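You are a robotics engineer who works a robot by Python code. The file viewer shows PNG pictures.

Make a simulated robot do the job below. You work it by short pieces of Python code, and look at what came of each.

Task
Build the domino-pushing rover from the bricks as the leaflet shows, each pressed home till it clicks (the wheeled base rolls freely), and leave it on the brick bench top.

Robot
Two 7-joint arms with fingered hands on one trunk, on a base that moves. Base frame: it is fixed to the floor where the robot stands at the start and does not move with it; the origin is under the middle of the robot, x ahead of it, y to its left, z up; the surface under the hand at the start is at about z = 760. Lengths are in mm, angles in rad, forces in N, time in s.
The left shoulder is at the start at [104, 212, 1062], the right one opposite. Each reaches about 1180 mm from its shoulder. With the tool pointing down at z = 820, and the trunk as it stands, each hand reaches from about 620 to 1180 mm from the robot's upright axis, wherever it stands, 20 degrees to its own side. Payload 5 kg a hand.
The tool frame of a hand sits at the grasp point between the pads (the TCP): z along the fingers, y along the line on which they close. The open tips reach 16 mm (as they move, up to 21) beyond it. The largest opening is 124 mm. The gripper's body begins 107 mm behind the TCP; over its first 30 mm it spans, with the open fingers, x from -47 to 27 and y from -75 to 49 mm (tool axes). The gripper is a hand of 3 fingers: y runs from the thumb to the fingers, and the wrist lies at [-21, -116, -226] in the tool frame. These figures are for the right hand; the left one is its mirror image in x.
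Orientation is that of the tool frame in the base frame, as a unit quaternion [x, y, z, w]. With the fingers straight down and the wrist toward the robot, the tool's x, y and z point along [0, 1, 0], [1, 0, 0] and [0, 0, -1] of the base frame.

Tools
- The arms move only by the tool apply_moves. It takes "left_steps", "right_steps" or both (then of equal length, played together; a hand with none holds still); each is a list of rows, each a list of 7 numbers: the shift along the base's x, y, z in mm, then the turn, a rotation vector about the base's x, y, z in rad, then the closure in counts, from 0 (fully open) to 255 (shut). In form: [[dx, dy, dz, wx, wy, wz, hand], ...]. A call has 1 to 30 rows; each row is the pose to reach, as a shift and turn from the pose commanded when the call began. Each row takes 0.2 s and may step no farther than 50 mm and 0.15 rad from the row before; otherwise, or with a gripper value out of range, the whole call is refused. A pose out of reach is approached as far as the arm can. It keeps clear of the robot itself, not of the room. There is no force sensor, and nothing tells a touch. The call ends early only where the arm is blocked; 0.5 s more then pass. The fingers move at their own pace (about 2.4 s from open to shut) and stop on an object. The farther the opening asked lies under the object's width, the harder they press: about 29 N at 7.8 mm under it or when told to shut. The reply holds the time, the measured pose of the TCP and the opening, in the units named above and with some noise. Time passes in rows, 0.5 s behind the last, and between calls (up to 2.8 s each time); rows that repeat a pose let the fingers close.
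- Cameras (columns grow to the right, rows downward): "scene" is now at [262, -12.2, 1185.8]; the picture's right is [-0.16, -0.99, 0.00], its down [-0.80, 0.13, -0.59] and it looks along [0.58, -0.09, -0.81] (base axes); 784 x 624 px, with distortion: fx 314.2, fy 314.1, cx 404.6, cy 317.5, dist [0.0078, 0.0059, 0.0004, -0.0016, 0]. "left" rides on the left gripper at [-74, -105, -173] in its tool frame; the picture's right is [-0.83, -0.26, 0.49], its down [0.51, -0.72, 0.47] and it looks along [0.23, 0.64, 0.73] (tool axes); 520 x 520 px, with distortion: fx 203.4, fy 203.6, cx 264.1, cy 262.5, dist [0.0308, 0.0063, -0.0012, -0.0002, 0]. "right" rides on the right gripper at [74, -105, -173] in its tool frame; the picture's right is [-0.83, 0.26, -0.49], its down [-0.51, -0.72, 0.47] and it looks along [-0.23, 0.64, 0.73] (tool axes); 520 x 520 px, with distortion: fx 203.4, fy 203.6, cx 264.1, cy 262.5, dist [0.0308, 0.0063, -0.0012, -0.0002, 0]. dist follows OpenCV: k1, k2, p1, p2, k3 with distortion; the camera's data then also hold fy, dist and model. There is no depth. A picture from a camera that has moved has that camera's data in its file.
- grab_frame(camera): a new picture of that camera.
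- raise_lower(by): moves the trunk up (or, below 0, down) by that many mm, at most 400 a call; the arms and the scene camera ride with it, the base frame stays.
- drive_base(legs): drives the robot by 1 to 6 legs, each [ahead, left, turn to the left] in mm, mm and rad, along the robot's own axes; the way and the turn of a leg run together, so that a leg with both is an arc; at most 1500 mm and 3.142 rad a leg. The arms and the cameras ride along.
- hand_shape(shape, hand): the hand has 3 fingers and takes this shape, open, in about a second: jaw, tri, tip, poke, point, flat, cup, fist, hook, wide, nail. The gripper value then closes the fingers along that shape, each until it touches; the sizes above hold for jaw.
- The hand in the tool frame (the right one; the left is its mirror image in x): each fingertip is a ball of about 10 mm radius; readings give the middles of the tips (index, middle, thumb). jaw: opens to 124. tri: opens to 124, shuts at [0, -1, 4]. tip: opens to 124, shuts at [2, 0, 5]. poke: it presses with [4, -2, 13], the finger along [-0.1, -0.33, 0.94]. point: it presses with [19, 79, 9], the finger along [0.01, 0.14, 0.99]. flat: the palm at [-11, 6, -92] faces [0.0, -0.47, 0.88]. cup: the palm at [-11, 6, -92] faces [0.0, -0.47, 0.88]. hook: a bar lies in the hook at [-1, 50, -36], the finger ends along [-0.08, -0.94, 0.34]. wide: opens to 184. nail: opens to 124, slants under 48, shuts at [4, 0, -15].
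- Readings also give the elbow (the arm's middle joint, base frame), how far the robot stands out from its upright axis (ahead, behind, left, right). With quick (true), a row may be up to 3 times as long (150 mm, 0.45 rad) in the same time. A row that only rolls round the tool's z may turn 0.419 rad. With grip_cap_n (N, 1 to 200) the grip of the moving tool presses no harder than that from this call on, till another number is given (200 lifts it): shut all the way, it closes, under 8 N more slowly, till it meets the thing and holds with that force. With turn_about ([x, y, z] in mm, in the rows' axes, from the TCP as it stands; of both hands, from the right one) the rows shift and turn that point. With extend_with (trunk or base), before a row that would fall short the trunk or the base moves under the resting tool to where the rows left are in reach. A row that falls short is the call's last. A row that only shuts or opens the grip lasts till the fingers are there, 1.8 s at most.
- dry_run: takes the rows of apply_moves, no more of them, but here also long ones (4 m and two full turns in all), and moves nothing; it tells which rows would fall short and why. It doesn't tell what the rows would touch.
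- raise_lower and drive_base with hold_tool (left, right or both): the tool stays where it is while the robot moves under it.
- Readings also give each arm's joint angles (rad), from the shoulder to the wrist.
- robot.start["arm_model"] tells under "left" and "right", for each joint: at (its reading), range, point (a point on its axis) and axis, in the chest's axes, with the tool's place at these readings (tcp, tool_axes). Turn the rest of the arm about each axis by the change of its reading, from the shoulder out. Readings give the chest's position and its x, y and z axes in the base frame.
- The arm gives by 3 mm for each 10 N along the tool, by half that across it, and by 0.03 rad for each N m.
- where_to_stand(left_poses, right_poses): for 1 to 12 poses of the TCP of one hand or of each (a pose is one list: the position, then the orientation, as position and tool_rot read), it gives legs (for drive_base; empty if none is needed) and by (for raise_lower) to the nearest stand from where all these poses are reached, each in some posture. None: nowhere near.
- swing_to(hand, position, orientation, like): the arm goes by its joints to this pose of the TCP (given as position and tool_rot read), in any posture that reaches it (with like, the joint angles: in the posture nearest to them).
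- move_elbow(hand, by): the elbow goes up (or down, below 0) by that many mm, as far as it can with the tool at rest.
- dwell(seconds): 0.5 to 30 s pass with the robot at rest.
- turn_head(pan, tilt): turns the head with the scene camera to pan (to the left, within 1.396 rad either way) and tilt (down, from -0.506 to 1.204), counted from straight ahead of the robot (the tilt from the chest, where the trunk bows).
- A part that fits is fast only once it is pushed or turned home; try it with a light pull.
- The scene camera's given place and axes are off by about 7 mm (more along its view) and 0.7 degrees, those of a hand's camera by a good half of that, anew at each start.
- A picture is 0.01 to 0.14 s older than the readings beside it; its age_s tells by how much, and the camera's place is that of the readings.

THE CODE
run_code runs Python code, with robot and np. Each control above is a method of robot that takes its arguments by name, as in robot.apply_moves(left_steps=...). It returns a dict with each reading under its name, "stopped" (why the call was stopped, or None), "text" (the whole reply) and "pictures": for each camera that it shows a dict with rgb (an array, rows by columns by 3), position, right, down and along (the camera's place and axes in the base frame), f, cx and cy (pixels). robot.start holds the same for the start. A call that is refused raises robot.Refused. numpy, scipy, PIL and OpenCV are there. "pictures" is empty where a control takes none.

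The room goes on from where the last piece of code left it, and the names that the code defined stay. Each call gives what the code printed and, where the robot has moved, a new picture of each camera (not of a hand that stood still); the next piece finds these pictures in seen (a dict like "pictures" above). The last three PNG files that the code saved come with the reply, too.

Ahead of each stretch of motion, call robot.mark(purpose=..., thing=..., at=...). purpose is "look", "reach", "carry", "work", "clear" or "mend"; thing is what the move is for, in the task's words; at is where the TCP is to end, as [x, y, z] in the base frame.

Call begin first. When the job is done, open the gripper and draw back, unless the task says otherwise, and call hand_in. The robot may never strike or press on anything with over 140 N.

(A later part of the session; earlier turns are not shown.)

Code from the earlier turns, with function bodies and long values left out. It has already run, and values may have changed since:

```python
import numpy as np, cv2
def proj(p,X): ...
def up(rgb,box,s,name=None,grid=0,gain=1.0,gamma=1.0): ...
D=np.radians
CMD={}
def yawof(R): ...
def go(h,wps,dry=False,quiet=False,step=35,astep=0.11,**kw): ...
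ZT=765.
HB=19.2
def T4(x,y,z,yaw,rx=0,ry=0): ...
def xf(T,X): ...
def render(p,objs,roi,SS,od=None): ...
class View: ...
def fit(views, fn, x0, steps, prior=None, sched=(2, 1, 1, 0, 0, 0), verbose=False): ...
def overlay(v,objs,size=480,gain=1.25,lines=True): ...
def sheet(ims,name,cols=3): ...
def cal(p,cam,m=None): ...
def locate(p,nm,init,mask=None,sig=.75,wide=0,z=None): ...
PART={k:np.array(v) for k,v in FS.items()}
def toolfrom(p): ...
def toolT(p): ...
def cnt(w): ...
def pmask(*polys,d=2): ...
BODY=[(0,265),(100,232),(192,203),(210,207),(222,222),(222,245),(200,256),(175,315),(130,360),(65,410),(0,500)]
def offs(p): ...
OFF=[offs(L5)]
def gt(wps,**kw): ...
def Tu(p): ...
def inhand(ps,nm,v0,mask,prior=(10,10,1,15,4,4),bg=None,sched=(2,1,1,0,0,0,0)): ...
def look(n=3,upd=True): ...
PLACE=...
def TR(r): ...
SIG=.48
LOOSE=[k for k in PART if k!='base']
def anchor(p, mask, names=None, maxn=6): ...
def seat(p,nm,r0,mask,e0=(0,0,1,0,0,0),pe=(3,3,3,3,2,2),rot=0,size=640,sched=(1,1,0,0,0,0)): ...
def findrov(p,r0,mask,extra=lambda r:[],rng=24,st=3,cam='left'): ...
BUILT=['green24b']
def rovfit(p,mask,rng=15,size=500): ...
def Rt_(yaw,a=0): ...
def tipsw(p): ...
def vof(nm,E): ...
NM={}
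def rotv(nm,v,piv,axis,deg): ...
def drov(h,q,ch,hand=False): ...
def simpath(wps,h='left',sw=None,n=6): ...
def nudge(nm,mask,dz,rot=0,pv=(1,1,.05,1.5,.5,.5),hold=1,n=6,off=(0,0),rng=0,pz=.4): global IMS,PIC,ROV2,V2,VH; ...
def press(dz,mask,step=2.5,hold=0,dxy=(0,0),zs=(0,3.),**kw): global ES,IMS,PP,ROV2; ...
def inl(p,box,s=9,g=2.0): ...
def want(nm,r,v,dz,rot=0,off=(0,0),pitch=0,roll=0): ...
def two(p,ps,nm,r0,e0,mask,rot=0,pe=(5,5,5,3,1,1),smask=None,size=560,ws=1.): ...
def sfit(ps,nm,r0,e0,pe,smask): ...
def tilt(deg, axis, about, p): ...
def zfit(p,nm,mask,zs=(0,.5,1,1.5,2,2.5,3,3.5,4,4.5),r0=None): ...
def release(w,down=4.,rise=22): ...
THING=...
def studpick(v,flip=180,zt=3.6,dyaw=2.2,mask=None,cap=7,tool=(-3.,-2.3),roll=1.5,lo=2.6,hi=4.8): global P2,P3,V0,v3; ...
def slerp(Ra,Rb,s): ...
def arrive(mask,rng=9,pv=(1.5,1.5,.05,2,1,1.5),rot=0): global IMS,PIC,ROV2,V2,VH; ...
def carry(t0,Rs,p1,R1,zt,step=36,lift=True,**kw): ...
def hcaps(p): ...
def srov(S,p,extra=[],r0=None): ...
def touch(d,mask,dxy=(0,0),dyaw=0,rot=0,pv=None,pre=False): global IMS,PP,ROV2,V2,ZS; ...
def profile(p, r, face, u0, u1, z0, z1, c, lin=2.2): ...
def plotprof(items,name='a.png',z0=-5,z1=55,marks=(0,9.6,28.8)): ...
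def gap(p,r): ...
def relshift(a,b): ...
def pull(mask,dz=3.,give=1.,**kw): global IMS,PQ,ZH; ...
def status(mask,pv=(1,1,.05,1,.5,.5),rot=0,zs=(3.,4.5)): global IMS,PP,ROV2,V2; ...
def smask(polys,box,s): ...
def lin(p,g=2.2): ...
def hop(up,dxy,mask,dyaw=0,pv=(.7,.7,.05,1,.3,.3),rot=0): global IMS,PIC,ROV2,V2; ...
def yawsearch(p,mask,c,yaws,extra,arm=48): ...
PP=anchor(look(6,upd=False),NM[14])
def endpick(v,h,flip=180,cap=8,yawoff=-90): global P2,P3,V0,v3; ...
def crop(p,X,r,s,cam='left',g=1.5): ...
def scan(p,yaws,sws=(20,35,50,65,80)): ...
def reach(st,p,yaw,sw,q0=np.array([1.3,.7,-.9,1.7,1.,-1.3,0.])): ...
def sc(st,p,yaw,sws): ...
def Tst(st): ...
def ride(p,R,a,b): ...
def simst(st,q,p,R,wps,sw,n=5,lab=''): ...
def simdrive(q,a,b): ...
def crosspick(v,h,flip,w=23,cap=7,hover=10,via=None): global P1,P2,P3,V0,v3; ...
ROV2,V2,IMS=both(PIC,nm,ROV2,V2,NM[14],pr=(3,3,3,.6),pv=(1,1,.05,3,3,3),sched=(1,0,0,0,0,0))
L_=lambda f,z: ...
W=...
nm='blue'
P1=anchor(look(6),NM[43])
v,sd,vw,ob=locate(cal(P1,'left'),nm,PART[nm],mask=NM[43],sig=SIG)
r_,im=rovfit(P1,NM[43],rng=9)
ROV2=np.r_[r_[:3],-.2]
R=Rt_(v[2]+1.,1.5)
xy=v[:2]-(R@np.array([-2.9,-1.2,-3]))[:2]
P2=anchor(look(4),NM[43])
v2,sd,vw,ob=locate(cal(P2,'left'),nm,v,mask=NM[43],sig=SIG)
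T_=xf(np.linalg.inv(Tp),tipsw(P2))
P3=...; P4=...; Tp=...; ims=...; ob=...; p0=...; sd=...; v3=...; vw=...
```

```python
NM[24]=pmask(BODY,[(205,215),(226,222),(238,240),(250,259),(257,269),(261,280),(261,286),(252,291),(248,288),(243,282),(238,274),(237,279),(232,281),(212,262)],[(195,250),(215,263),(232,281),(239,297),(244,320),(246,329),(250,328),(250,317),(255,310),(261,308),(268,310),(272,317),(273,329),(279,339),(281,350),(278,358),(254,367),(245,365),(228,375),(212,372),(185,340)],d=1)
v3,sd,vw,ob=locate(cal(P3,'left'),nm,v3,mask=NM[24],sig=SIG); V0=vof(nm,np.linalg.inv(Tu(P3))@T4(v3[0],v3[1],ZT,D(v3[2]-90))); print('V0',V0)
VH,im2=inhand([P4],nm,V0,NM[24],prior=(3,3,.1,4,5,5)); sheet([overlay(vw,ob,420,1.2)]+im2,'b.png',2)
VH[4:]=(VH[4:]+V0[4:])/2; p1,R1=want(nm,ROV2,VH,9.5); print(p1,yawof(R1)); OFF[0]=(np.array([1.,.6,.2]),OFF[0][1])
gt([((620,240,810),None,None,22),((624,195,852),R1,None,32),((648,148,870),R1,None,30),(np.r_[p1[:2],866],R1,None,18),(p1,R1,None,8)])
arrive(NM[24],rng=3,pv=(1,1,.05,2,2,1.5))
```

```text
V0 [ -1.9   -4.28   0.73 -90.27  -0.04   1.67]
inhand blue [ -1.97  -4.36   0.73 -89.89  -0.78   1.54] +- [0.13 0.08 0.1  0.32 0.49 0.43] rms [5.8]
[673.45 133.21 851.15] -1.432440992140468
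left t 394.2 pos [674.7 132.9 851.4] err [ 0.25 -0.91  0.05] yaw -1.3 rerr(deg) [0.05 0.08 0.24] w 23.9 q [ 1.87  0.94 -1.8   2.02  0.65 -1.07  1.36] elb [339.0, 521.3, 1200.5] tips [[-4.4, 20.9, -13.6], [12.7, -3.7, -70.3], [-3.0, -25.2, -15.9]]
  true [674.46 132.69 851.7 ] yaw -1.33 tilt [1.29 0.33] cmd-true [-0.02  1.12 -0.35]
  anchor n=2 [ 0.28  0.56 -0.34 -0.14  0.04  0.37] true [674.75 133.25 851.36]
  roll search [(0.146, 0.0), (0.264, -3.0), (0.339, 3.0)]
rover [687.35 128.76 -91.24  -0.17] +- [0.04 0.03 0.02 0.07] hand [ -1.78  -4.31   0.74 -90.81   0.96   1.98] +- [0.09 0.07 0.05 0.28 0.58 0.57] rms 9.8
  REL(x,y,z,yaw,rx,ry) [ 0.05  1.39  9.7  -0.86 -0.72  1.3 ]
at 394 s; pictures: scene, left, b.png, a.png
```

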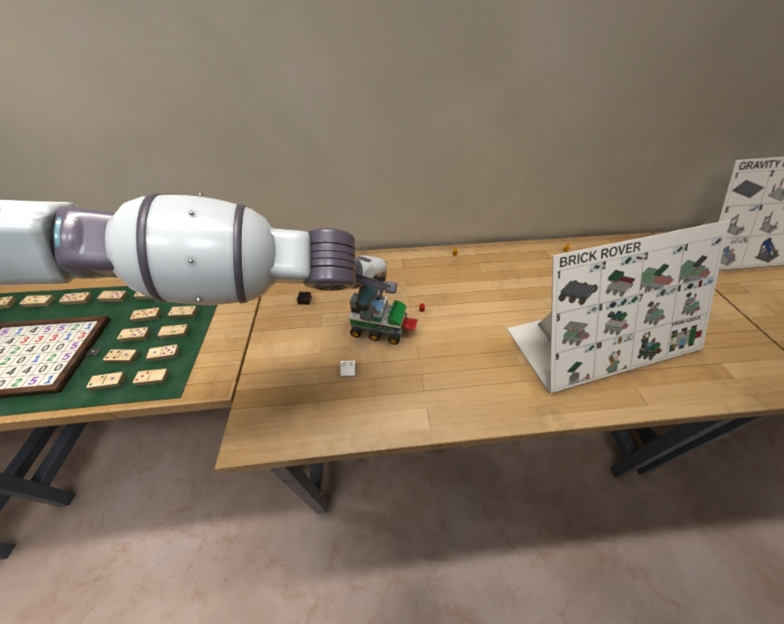

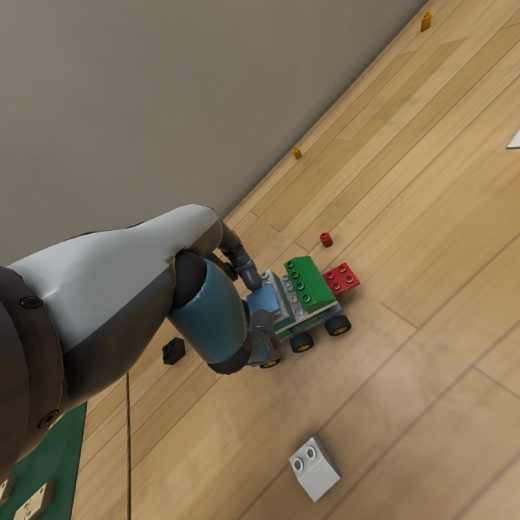

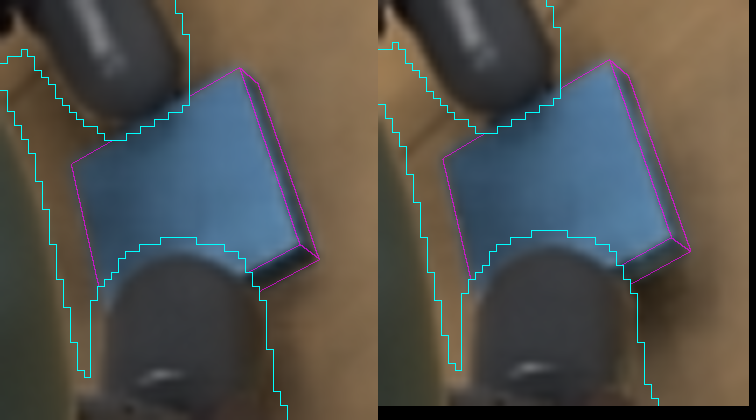

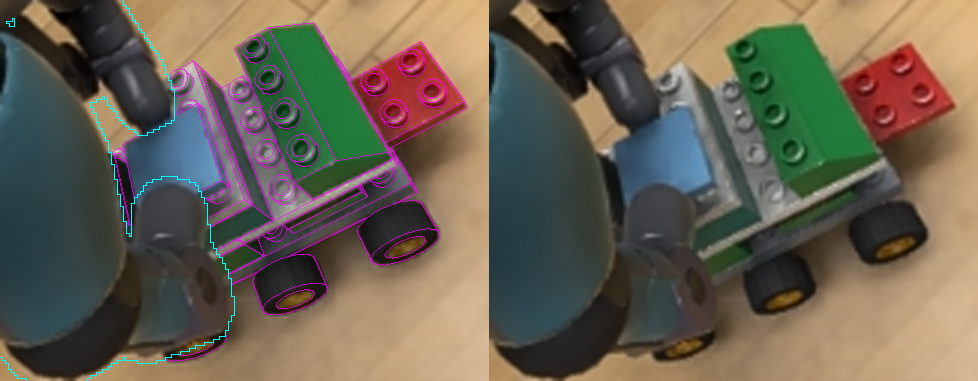

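```python
VH=.4*V2+.6*np.r_[(VH[:4]+V0[:4])/2,VH[4:]]; print(VH)
e=nudge(nm,NM[24],5.4,hold=0,pv=(.5,.5,.05,.7,.7,.5),pz=.3,n=10); print(e); sheet(IMS,'a.png',2)
```

```text
[ -1.88  -4.32   0.73 -90.37   0.14   1.76]
  true [672.59 132.03 847.02] yaw -1.35 tilt [ 1.85 -0.02] cmd-true [0.53 1.91 0.01]
  anchor n=2 [ 0.9   0.64 -0.5  -0.26  0.    0.26] true [673.48 132.67 846.52]
rover [687.29 128.55 -91.28  -0.09] +- [0.04 0.02 0.02 0.06] hand [ -1.69  -4.26   0.73 -90.74   1.21   1.7 ] +- [0.11 0.08 0.05 0.29 0.47 0.38] rms 9.3
  REL(x,y,z,yaw,rx,ry) [ 0.38  0.29  4.8  -0.78  0.14  1.22]
[ 0.41  0.24  4.8  -0.7   0.13  0.96]
at 395 s; pictures: scene, left, a.png
```

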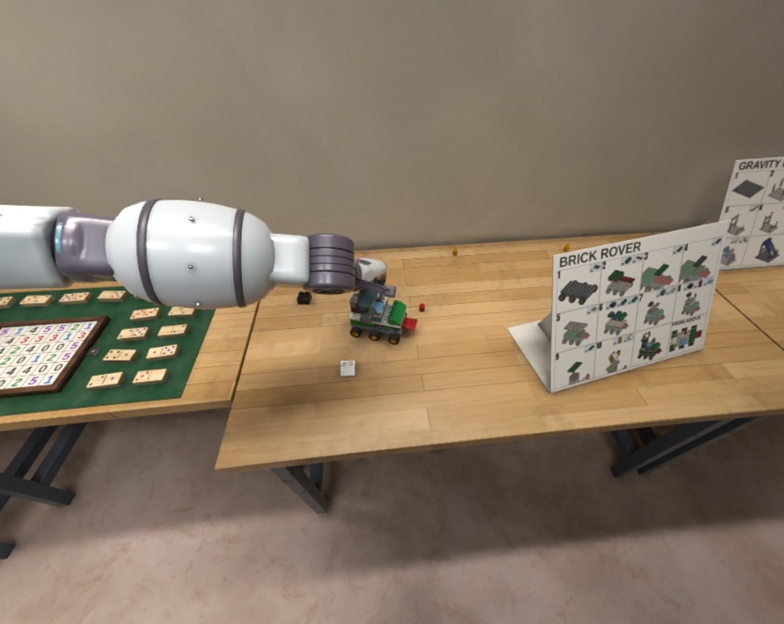

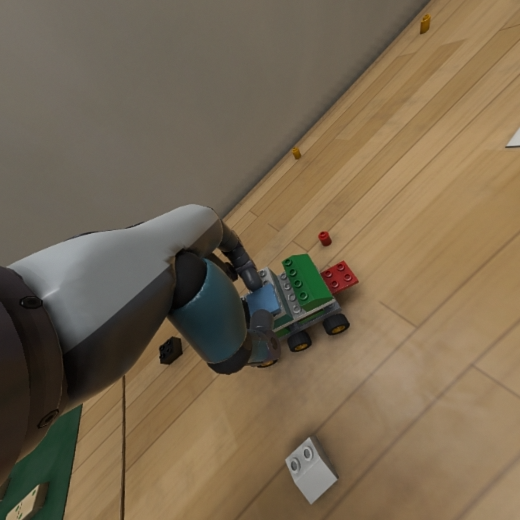

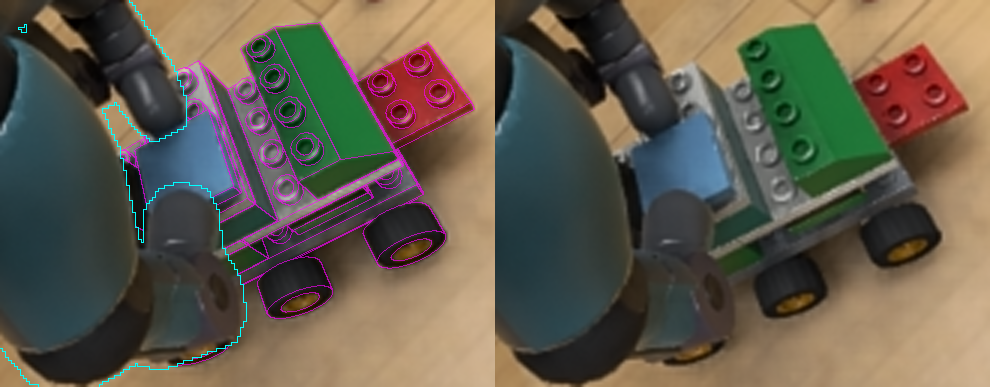

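```python
touch(3.6,NM[24],dxy=(-.45,-.25),dyaw=.55,pv=(.5,.5,.05,.7,1,1),pre=True); print(xf(np.linalg.inv(TR(ROV2)),tipsw(PP)))
```

```text
true [671.55 133.4  844.75] yaw -0.43 tilt [ 2.01 -0.4 ] cmd-true [ 1.29  1.02 -1.31]
  anchor n=2 [ 1.04  0.57 -0.35 -0.19 -0.03  0.12] true [672.6  133.96 844.39]
rover [687.09 129.3  -91.46  -0.28] +- [0.04 0.02 0.03 0.07] hand [ -1.2   -4.12   0.74 -90.74   0.25   2.21] +- [0.09 0.07 0.05 0.27 0.44 0.45] rms 9.3
  REL(x,y,z,yaw,rx,ry) [-0.16  0.11  2.9   0.28 -0.19 -0.15]
   force about -3 N
rover [687.11 129.3  -91.46  -0.32] SEAT blue [-0.16  0.11  3.    0.15 -0.02 -0.02] +- [0.07 0.09 0.02 0.27 0.1  0.1 ] rms 9.3
rover [687.12 129.3  -91.46  -0.33] SEAT blue [ 0.44 -0.87  4.5   0.35 -0.04 -0.05] +- [0.07 0.09 0.02 0.3  0.1  0.1 ] rms 9.3
[[ -0.35   5.87  77.34]
 [ -1.46 -39.23  78.64]]
at 396 s; pictures: scene, a.png
```

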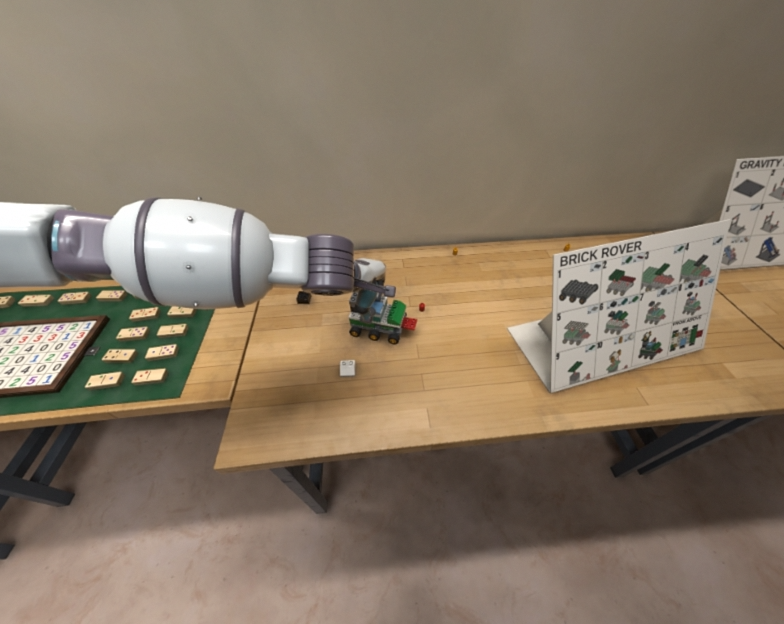

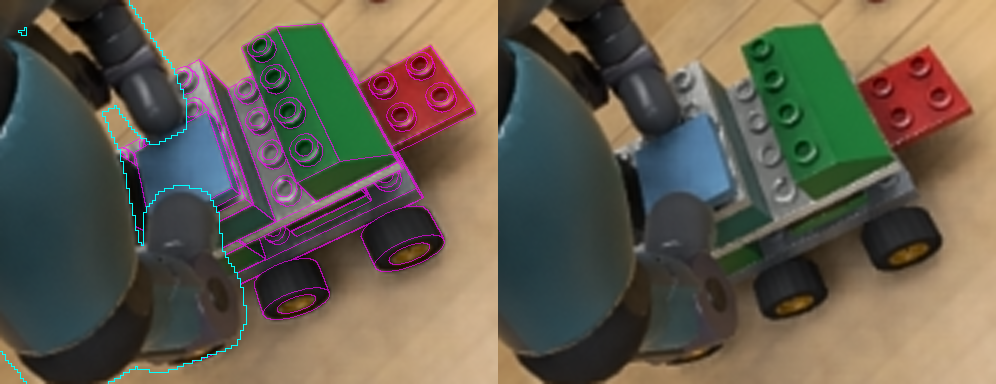

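```python
press(10,NM[24],2.,hold=1,grip_cap_n=18); zfit(PP,nm,NM[24],zs=(-1,-.5,0,.5,1,1.5,2,2.5,3,3.5)); sheet(IMS,'a.png',2); print(xf(np.linalg.inv(TR(ROV2)),tipsw(PP)))
```

```text
true [672.02 133.14 841.13] yaw -0.42 tilt [ 2.15 -0.5 ] cmd-true [ 0.82  1.28 -7.69]
  anchor n=2 [ 1.04  0.52 -0.1   0.04 -0.16  0.3 ] true [673.05 133.66 841.03]
  roll search [(0.155, 0.0), (0.205, 1.5), (0.236, -1.5), (0.325, 3.0)]
rover [687.05 129.01 -91.46  -0.46] SEAT blue [-0.05 -0.03  0.93  0.22  0.27 -0.22] +- [0.04 0.05 0.13 0.2  0.26 0.25] rms 9.8
rover [687.06 129.02 -91.45  -0.5 ] SEAT blue [-0.06 -0.03  1.06  0.3   0.25 -0.3 ] +- [0.04 0.05 0.13 0.22 0.25 0.25] rms 9.8
   hand z 841.03, force about 19 N, w 24.6 tips [[-5.2, 21.4, -15.9], [13.7, -3.0, -69.7], [-3.3, -24.4, -16.0]]
   zfit [0.35 0.33 0.31 0.25 0.25 0.26 0.28 0.31 0.33 0.36] -> 0.92
[[  0.4    6.75  76.58]
 [ -0.66 -39.05  74.94]]
at 398 s; pictures: scene, left, a.png
```

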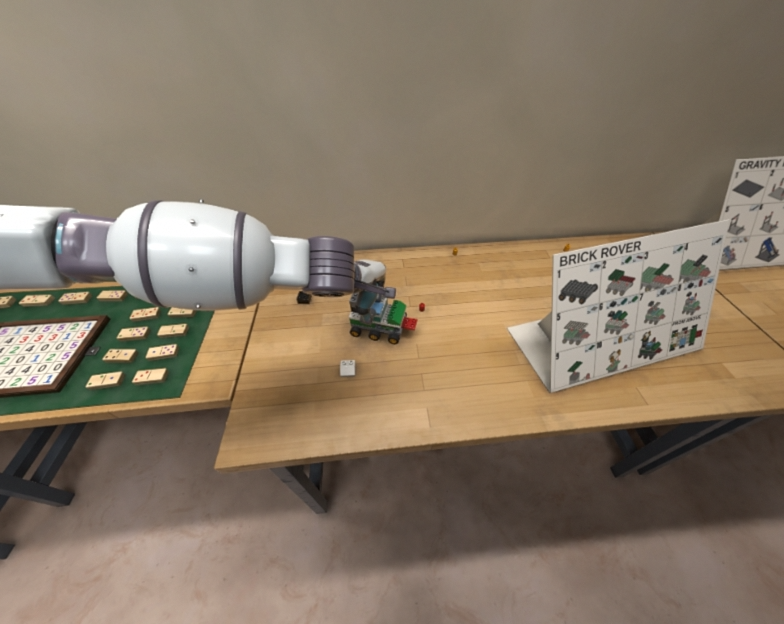

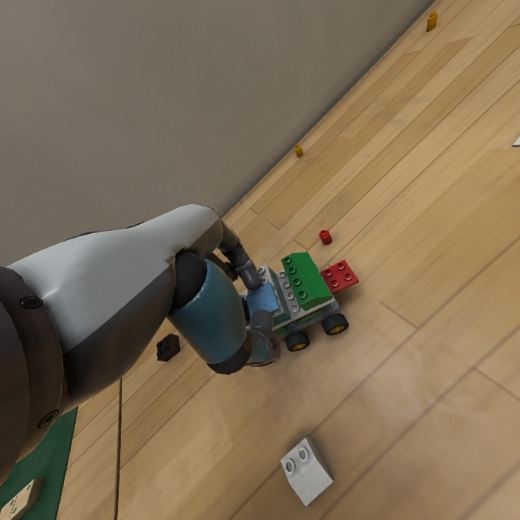

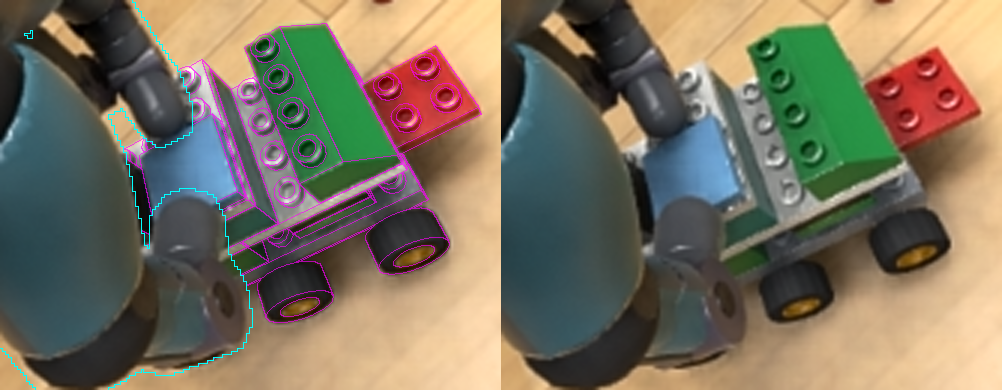

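```python
p0,R0=CMD['left']; robot.mark(purpose='work',thing=THING[nm],at=[673.,133.5,844.])
go('left',[(p0+[0,0,8],None,None,4),(None,None,cnt(33)),(p0+[0,0,16.5],None,None,4.5),(None,None,cnt(13))],grip_cap_n=10)
PIC=anchor(look(6),NM[14]); OFF[0]=offs(PIC)
ROV2=findrov(PIC,ROV2,NM[14],lambda r:[(nm,TR(r)@T4(*PLACE[nm],0)@T4(0,0,1,0))],rng=4.5,st=1.5)
ROV2,e_,im_=seat(PIC,nm,ROV2,NM[14],e0=(0,0,1,0,0,0),pe=(.05,.05,3,.3,3,3),sched=(1,0,0,0,0)); sheet(im_,'a.png',2); print(xf(np.linalg.inv(TR(ROV2)),tipsw(PIC)))
```

```text
left t 401.1 pos [671.4 134.  848.8] err [-1.44 -0.42 -1.13] yaw -0.5 rerr(deg) [-0.28 -0.09  0.05] w 13.3 q [ 1.87  0.95 -1.8   2.04  0.63 -1.07  1.4 ] elb [336.6, 524.5, 1198.9] tips [[-5.8, 16.3, -14.6], [13.2, -5.3, -56.4], [-3.5, -16.0, -17.3]]
  true [671.98 133.63 849.29] yaw -0.46 tilt [ 1.91 -0.44] cmd-true [0.86 0.79 0.64]
  anchor n=2 [ 0.51  0.47  0.04  0.19 -0.18  0.55] true [672.49 134.1  849.33]
  roll search [(0.147, 0.0), (0.219, -1.5), (0.23, 1.5), (0.313, -3.0)]
rover [686.99 128.93 -91.44  -0.42] SEAT blue [-0.02 -0.01  0.98 -0.01  1.79 -2.4 ] +- [0.05 0.05 0.16 0.24 0.61 0.6 ] rms 10.2
[[  0.61   1.28  83.23]
 [ -1.14 -31.13  84.83]]
at 401 s; pictures: scene, left, a.png
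```

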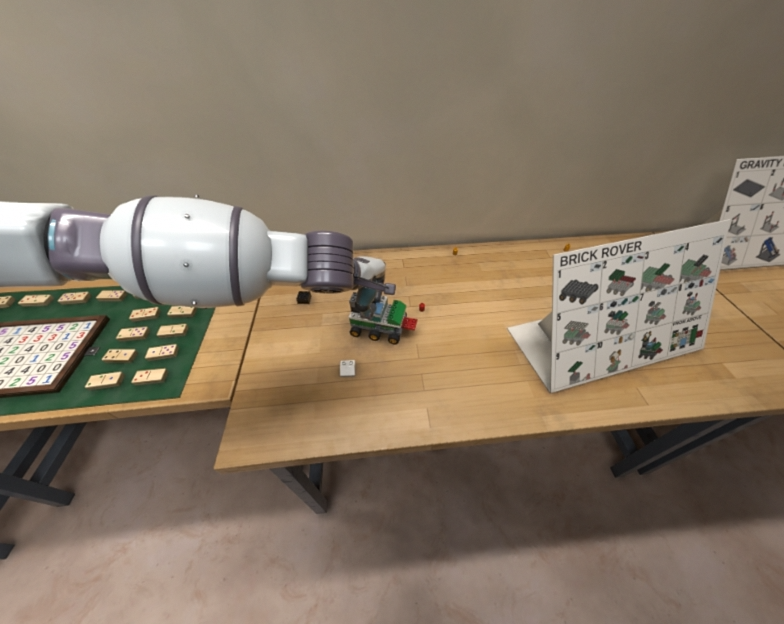

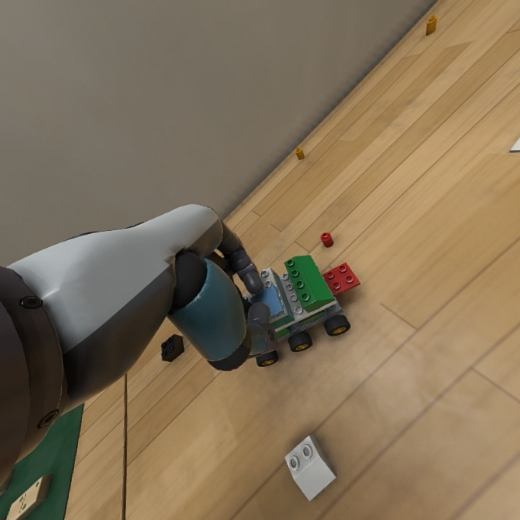

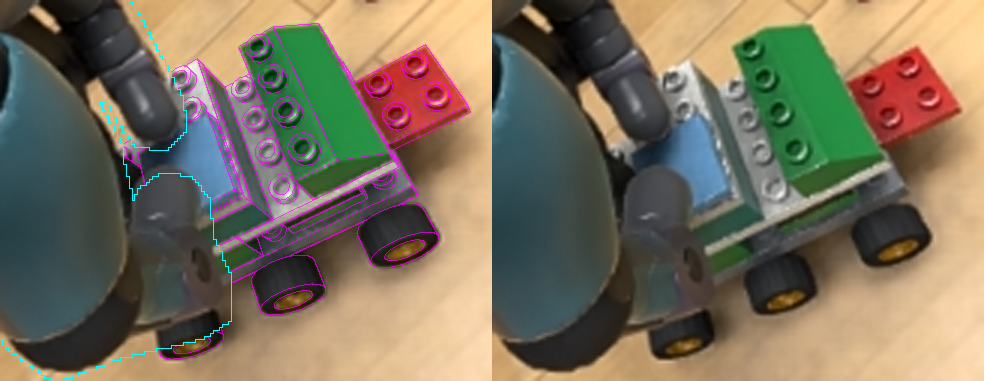

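```python
press(15.5,NM[14],2.6,hold=1,dxy=(.3,-.8),zs=(0,)); zfit(PP,nm,NM[14],zs=(-1,-.5,0,.5,1,1.5,2,2.5)); print(xf(np.linalg.inv(TR(ROV2)),tipsw(PP)))
r_,e_,im_=seat(PP,nm,ROV2,NM[14],e0=(0,0,.3,0,0,0),pe=(.05,.05,3,.3,3,3),sched=(1,0,0,0,0)); sheet(im_,'a.png',2)
```

```text
true [671.93 132.97 843.98] yaw -0.52 tilt [ 2.27 -0.7 ] cmd-true [ 0.1   1.17 -9.55]
  anchor n=2 [ 0.53  0.18 -0.58 -0.26 -0.06  0.58] true [672.46 133.15 843.41]
  roll search [(0.159, 0.0), (0.168, 1.5), (0.258, -1.5), (0.294, 3.0)]
rover [687.08 128.17 -91.52  -0.08] SEAT blue [-0.04 -0.02  0.03  0.15  0.09  0.07] +- [0.04 0.05 0.14 0.22 0.27 0.26] rms 9.8
   hand z 843.41, force about 23 N, w 13.9 tips [[-5.8, 16.3, -14.6], [13.2, -5.1, -55.9], [-3.1, -16.1, -16.9]]
   zfit [0.3  0.28 0.28 0.31 0.31 0.32 0.34 0.37] -> -0.34
[[  0.75   1.06  77.11]
 [ -1.4  -31.45  78.08]]
rover [687.11 128.17 -91.51  -0.13] SEAT blue [-0.03 -0.02 -0.03  0.15  0.7  -0.07] +- [0.04 0.05 0.13 0.23 0.63 0.52] rms 9.8
at 403 s; pictures: scene, left, a.png
```

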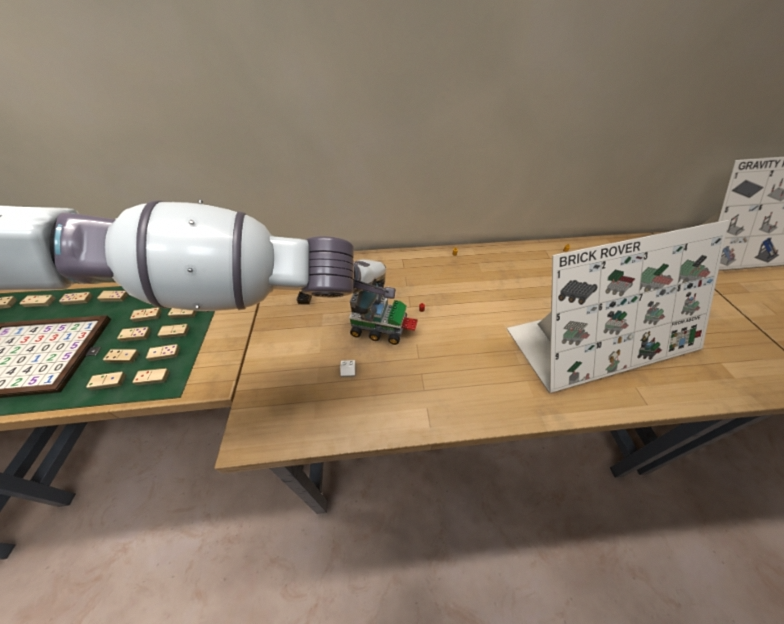

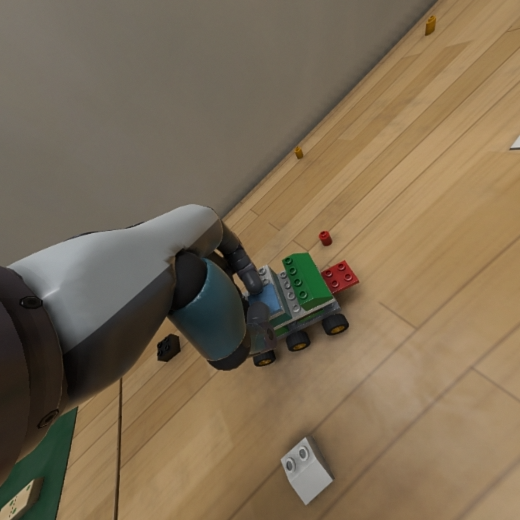

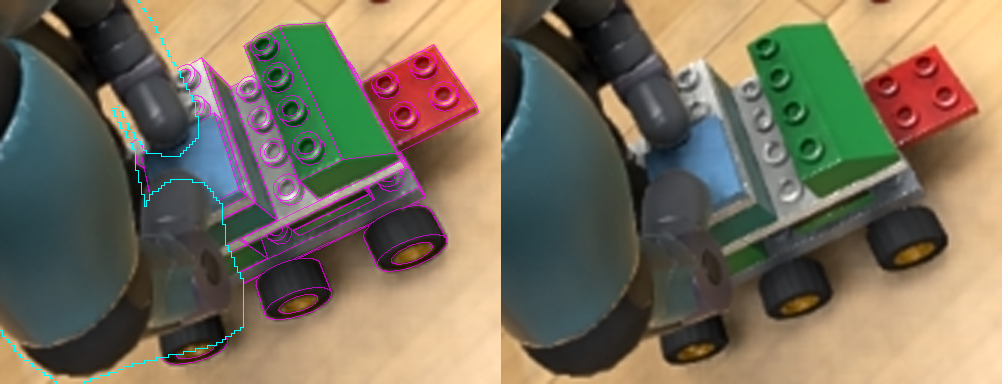

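```python
def allz(p,mask,r0,names):
    fn=lambda x,k:[('base',TR(x[:4]))]+[(n,TR(x[:4])@T4(*PLACE[n],0)@T4(0,0,x[4+names.index(n)] if n in names else 0,0)) for n in BUILT]
    x0=np.r_[r0[:4],np.zeros(len(names))]; vw=View(cal(p,'left'),fn(x0,0),mask=mask,sig=SIG,pad=7,SS=6)
    x,sd=fit([vw],fn,x0,(.3,)*len(x0),prior=np.r_[3,3,3,1,np.full(len(names),2.)],sched=(1,0,0,0,0))
    print(x[:4],{n:(round(float(a),2),round(float(b),2)) for n,a,b in zip(names,x[4:],sd[4:])}); return [overlay(vw,fn(x,0),800,1.2,lines=False)]
im=allz(P4,NM[24],np.array([687.25,128.5,-91.31,0]),['green24a','green24b','red26','w44a','w44b','dg22','teal','gslope','grey22','w24']); sheet(im,'a.png')
```

```text
[687.05 128.8  -91.16   0.24] {'green24a': (-0.42, 0.16), 'green24b': (-0.42, 0.15), 'red26': (-0.72, 0.04), 'w44a': (-0.67, 0.04), 'w44b': (-0.98, 0.04), 'dg22': (-0.3, 0.05), 'teal': (-0.39, 0.06), 'gslope': (-0.85, 0.04), 'grey22': (-1.0, 0.04), 'w24': (-0.81, 0.04)}
at 403 s; pictures: a.png
```

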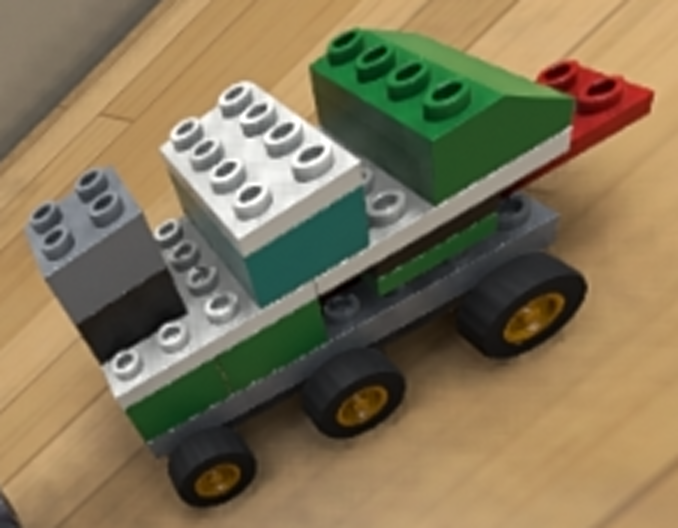

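```python
BUILT.append(nm); p0,R0=CMD['left']; t0=toolfrom(PP)[0]
go('left',[(p0+[0,0,-2.5],None,None)],quiet=True); robot.mark(purpose='clear',thing=THING[nm],at=[673.,133.,862.])
nm='redcyl'; LOOSE.remove(nm); v=PART[nm]; R=Rt_(25,1.5); xy=v[:2]-(R@np.array([-3.2,-.5,-4]))[:2]
OFF[0]=(np.array([.3,.6,.3]),np.eye(3))
gt([(np.r_[t0[:2],848],None,None,8),(np.r_[t0[:2]+[2,-2],862],None,None,14)],quiet=True)
robot.mark(purpose='reach',thing=THING[nm],at=[float(xy[0]),float(xy[1]),float(ZT+16.3)])
PA=anchor(look(4,upd=False),NM[14]); ROV2,im=rovfit(PA,NM[14],rng=4.5); zfit(PA,'blue',NM[14],zs=(-1,-.5,0,.5,1,1.5,2))
W=[((700,105,868),Rt_(8,1.5),None,26),((762,45,852),R,None,36),(np.r_[xy,812],R,None,24),(np.r_[xy,ZT+29],R,None,13)]
gt(W)
P1=anchor(look(8),NM[14]); OFF[0]=offs(P1)
v,sd,vw,ob=locate(cal(P1,'left'),nm,PART[nm],mask=NM[14],sig=SIG); print(v,sd,PART[nm]); Tp=T4(v[0],v[1],ZT+HB,D(25)); print(xf(np.linalg.inv(Tp),tipsw(P1)))
sheet(im+[overlay(vw,ob,gain=1.4)],'a.png',2); up(P1['rgb'],(215,240,305,385),8,'b.png',grid=10,gain=1.6)
```

```text
true [673.35 131.7  863.45] yaw -0.48 tilt [ 1.99 -0.39] cmd-true [ 1.41  0.05 -1.15]
  anchor n=2 [-0.28  0.27 -0.35 -0.15  0.14  0.52] true [673.07 131.97 863.1 ]
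  roll search [(0.147, -1.5), (0.304, -4.5), (0.317, 1.5), (0.469, 4.5)]
rover [687.19 129.38 -91.5   -0.45] rms 10.6
   zfit [0.31 0.29 0.3  0.31 0.35 0.37 0.39] -> -0.32
left t 407.4 pos [767.2  34.9 788.9] err [-0.6  -0.76  0.72] yaw 24.9 rerr(deg) [ 0.1  -0.06 -0.09] w 15.8 q [ 1.78  0.55 -1.76  1.65  0.64 -1.36  1.77] elb [445.7, 373.8, 1146.7] tips [[-5.5, 17.3, -14.8], [13.2, -5.1, -55.9], [-3.5, -17.1, -16.7]]
  true [767.42  35.36 788.7 ] yaw 24.91 tilt [1.38 0.77] cmd-true [ 0.38  0.3  -0.52]
  anchor n=0 [0. 0. 0. 0. 0. 0.] true [767.42  35.36 788.7 ]
[767.99  31.76   2.3 ] [0.09 0.1  1.92] [768.3  31.9   0. ]
[[ 17.88  -2.05  25.88]
 [-16.56  -0.    26.84]]
at 407 s; pictures: scene, left, a.png, b.png
```

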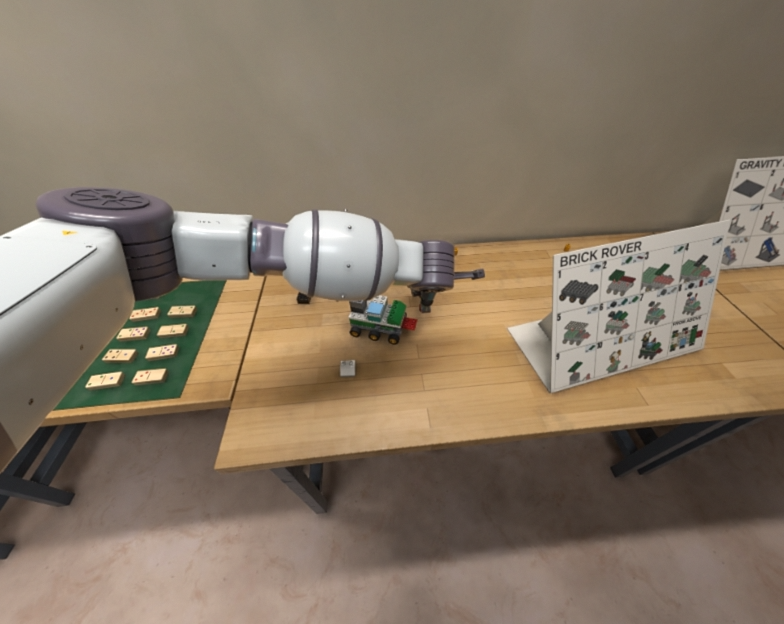

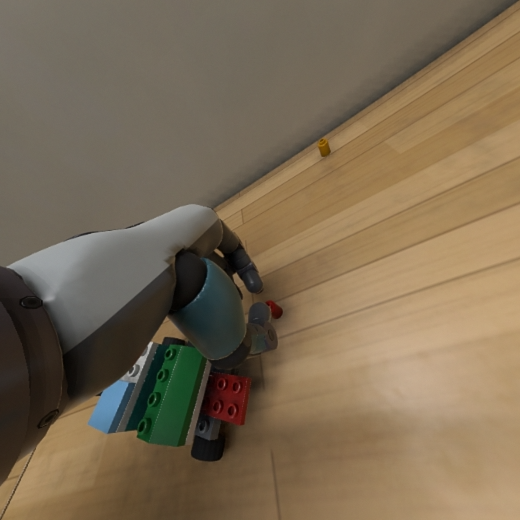

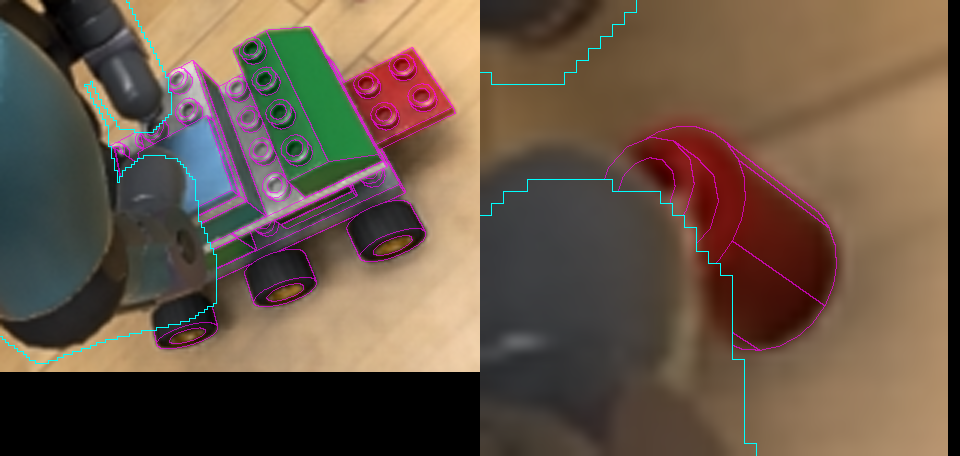

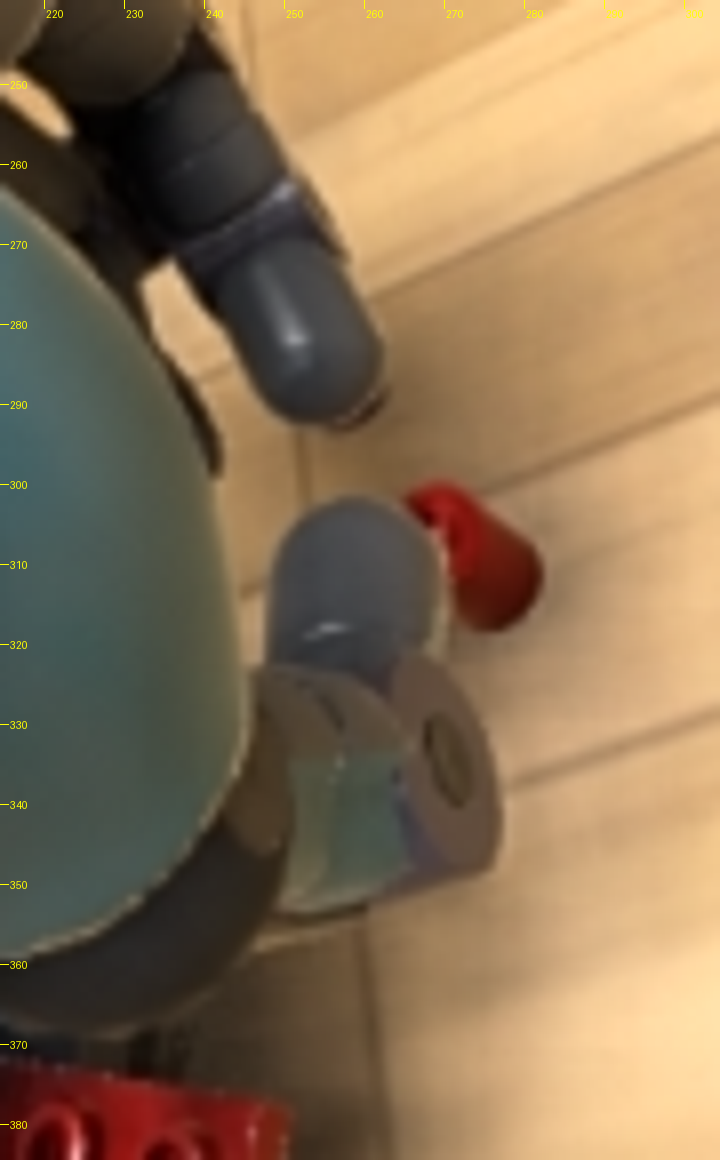

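```python
q=cal(P1,'left'); Tt=toolT(P1); ims=[]
def ballpoly(c,r):
    o=q['position']; d=c-o; L=np.linalg.norm(d); d/=L; e1=np.cross(d,[0,0,1.]); e1/=np.linalg.norm(e1); e2=np.cross(d,e1); an=np.arange(24)*np.pi/12
    return proj(q,c+r*(np.outer(np.cos(an),e1)+np.outer(np.sin(an),e2)))
box=(240,275,295,330); S_=10
im=inl(P1,box,S_,1.4) if False else np.clip(cv2.resize(P1['rgb'][box[1]:box[3],box[0]:box[2]],None,fx=S_,fy=S_,interpolation=cv2.INTER_CUBIC)*1.4,0,255).astype(np.uint8).copy()
for c in ((-5.5,17.3,-14.8),(-3.5,-17.1,-16.7)):
    for r_ in (8,10): cv2.polylines(im,[np.round((ballpoly(xf(Tt,c),r_)-box[:2]+.5)*S_).astype(np.int32)],True,(0,255,0),1)
ims.append(im)
for half,dz in ((11.3,0),(14.4,3),(14.4,5)):
    T=Tu(P1)@T4(-.5,-3.2,3.7+dz-HB,0); L=render(q,[(nm,T)],box,S_); im=np.zeros(L.shape+(3,),np.uint8)+200; im[L>0]=(200,0,0); im[L==1]=(255,80,80); im[L>7]=(120,0,0)
    for c in ((-3.5,-half-.5,-16.7),(-3.5,-half-10,-17.7)): cv2.fillPoly(im,[np.round((ballpoly(xf(Tt,c),9.7)-box[:2]+.5)*S_).astype(np.int32)],(60,60,60))
    cv2.fillPoly(im,[np.round((ballpoly(xf(Tt,(-5.5,half-.5,-14.8)),8.5)-box[:2]+.5)*S_).astype(np.int32)],(90,90,90)); ims.append(im)
sheet(ims,'a.png',4)
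```

```text
at 407 s; pictures: none, as the robot has not moved
```

View /workdir/runs/start0/a.png

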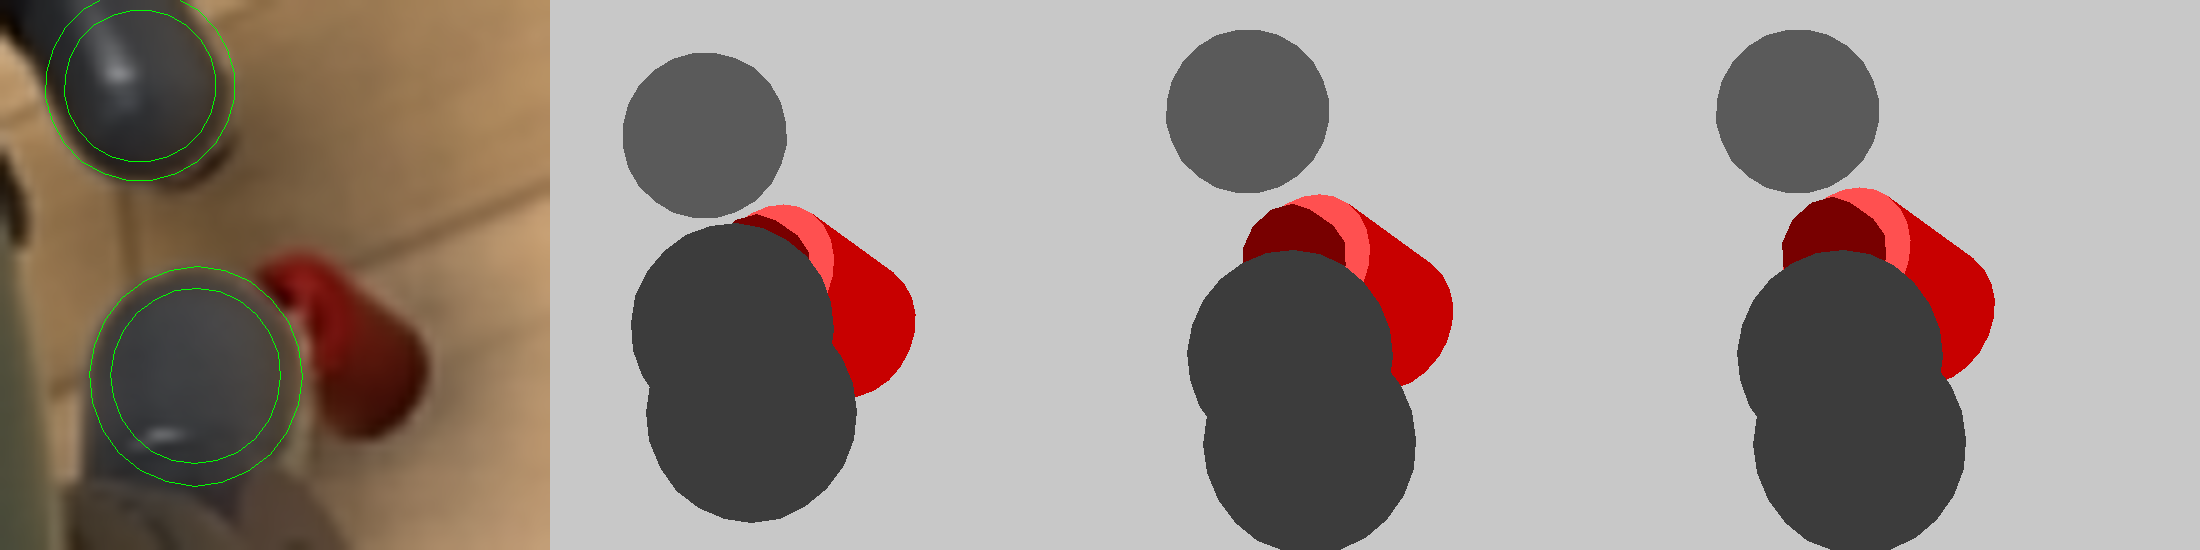

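```python
R=Rt_(25,1.5); xy=v[:2]-(R@np.array([-3.6,-1.0,-4]))[:2]
gt([(np.r_[xy,ZT+21],R,cnt(20),9),(np.r_[xy,ZT+12.0],R,None,4.6)]); P2=anchor(look(6),NM[14]); OFF[0]=offs(P2)
v2,sd,vw,ob=locate(cal(P2,'left'),nm,v,mask=NM[14],sig=SIG); Tp=T4(v2[0],v2[1],ZT+HB,D(25)); T_=xf(np.linalg.inv(Tp),tipsw(P2)); print(v2,T_, xf(np.linalg.inv(toolT(P2)),Tp[:3,3]))
sheet([overlay(vw,ob,420,1.4)],'c.png')
```

```text
left t 408.5 pos [766.3  36.3 768.6] err [-1.55  0.51 -1.75] yaw 25.3 rerr(deg) [-0.19 -0.09  0.23] w 19.0 q [ 1.75  0.54 -1.77  1.63  0.62 -1.33  1.79] elb [443.4, 371.5, 1137.0] tips [[-5.2, 19.8, -15.1], [13.2, -5.1, -55.9], [-3.0, -21.0, -16.8]]
  true [765.96  35.89 768.96] yaw 25.32 tilt [1.38 0.31] cmd-true [ 1.89 -0.1   1.4 ]
  anchor n=0 [0. 0. 0. 0. 0. 0.] true [765.96  35.89 768.96]
[767.93  31.35   3.36] [[ 19.59  -0.05   6.48]
 [-21.25   1.93   7.19]] [-5.    0.06 -9.09]
at 408 s; pictures: scene, left, c.png
```

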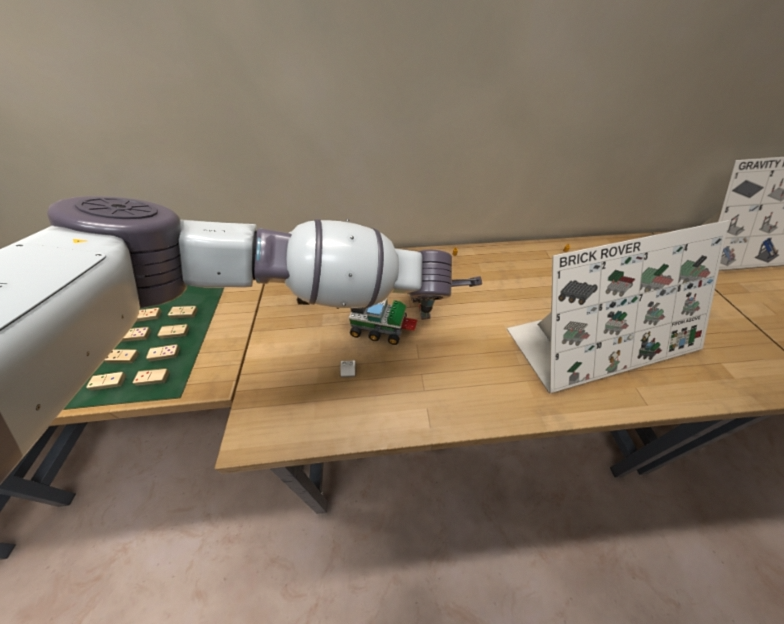

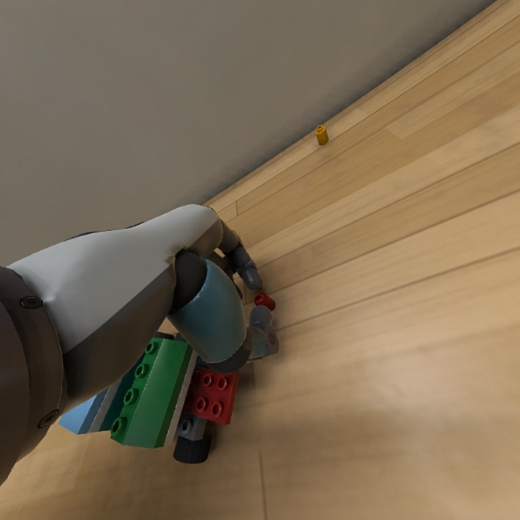

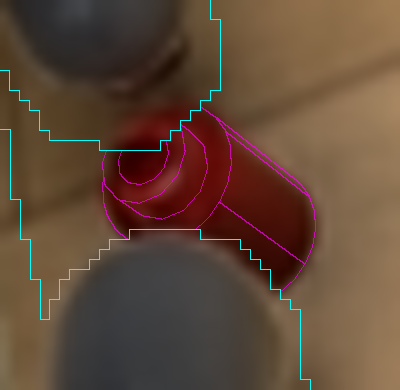

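```python
p0,R0=CMD['left']; d=R0@np.array([-1.4,1.1,0])+[0,0,1.3]
go('left',[(p0+d,None,None),(None,None,None),(None,None,255),(None,None,None),(None,None,None)],grip_cap_n=7); P3=anchor(look(8),NM[14]); OFF[0]=offs(P3)
up(P3['rgb'],(225,255,295,365),10,'b.png',grid=10,gain=1.6)
r_,im=rovfit(P3,NM[14],rng=3); r_,im=rovfit(P2,NM[14],rng=3); r_,im=rovfit(P1,NM[14],rng=3)
```

```text
left t 410.7 pos [768.2  33.7 771. ] err [-1.24 -1.29 -0.68] yaw 25.2 rerr(deg) [-0.09 -0.15  0.07] w 8.7 q [ 1.76  0.54 -1.77  1.62  0.62 -1.34  1.78] elb [448.7, 370.3, 1137.1] tips [[-5.3, 14.4, -13.4], [12.2, -4.9, -66.4], [-3.6, -15.9, -17.1]]
  true [768.46  34.2  771.38] yaw 25.11 tilt [1.41 0.45] cmd-true [0.98 0.79 0.31]
  anchor n=0 [0. 0. 0. 0. 0. 0.] true [768.46  34.2  771.38]
  roll search [(0.201, 3.0), (0.215, 0.0), (0.329, -3.0)]
rover [686.28 128.84 -91.55  -0.81] rms 8.8
  roll search [(0.2, 3.0), (0.252, 0.0), (0.35, -3.0)]
rover [685.85 128.8  -91.42  -1.15] rms 8.9
  roll search [(0.199, 0.0), (0.277, 3.0), (0.369, -3.0)]
rover [686.02 128.89 -91.47  -0.16] rms 7.9
at 411 s; pictures: scene, left, b.png
```

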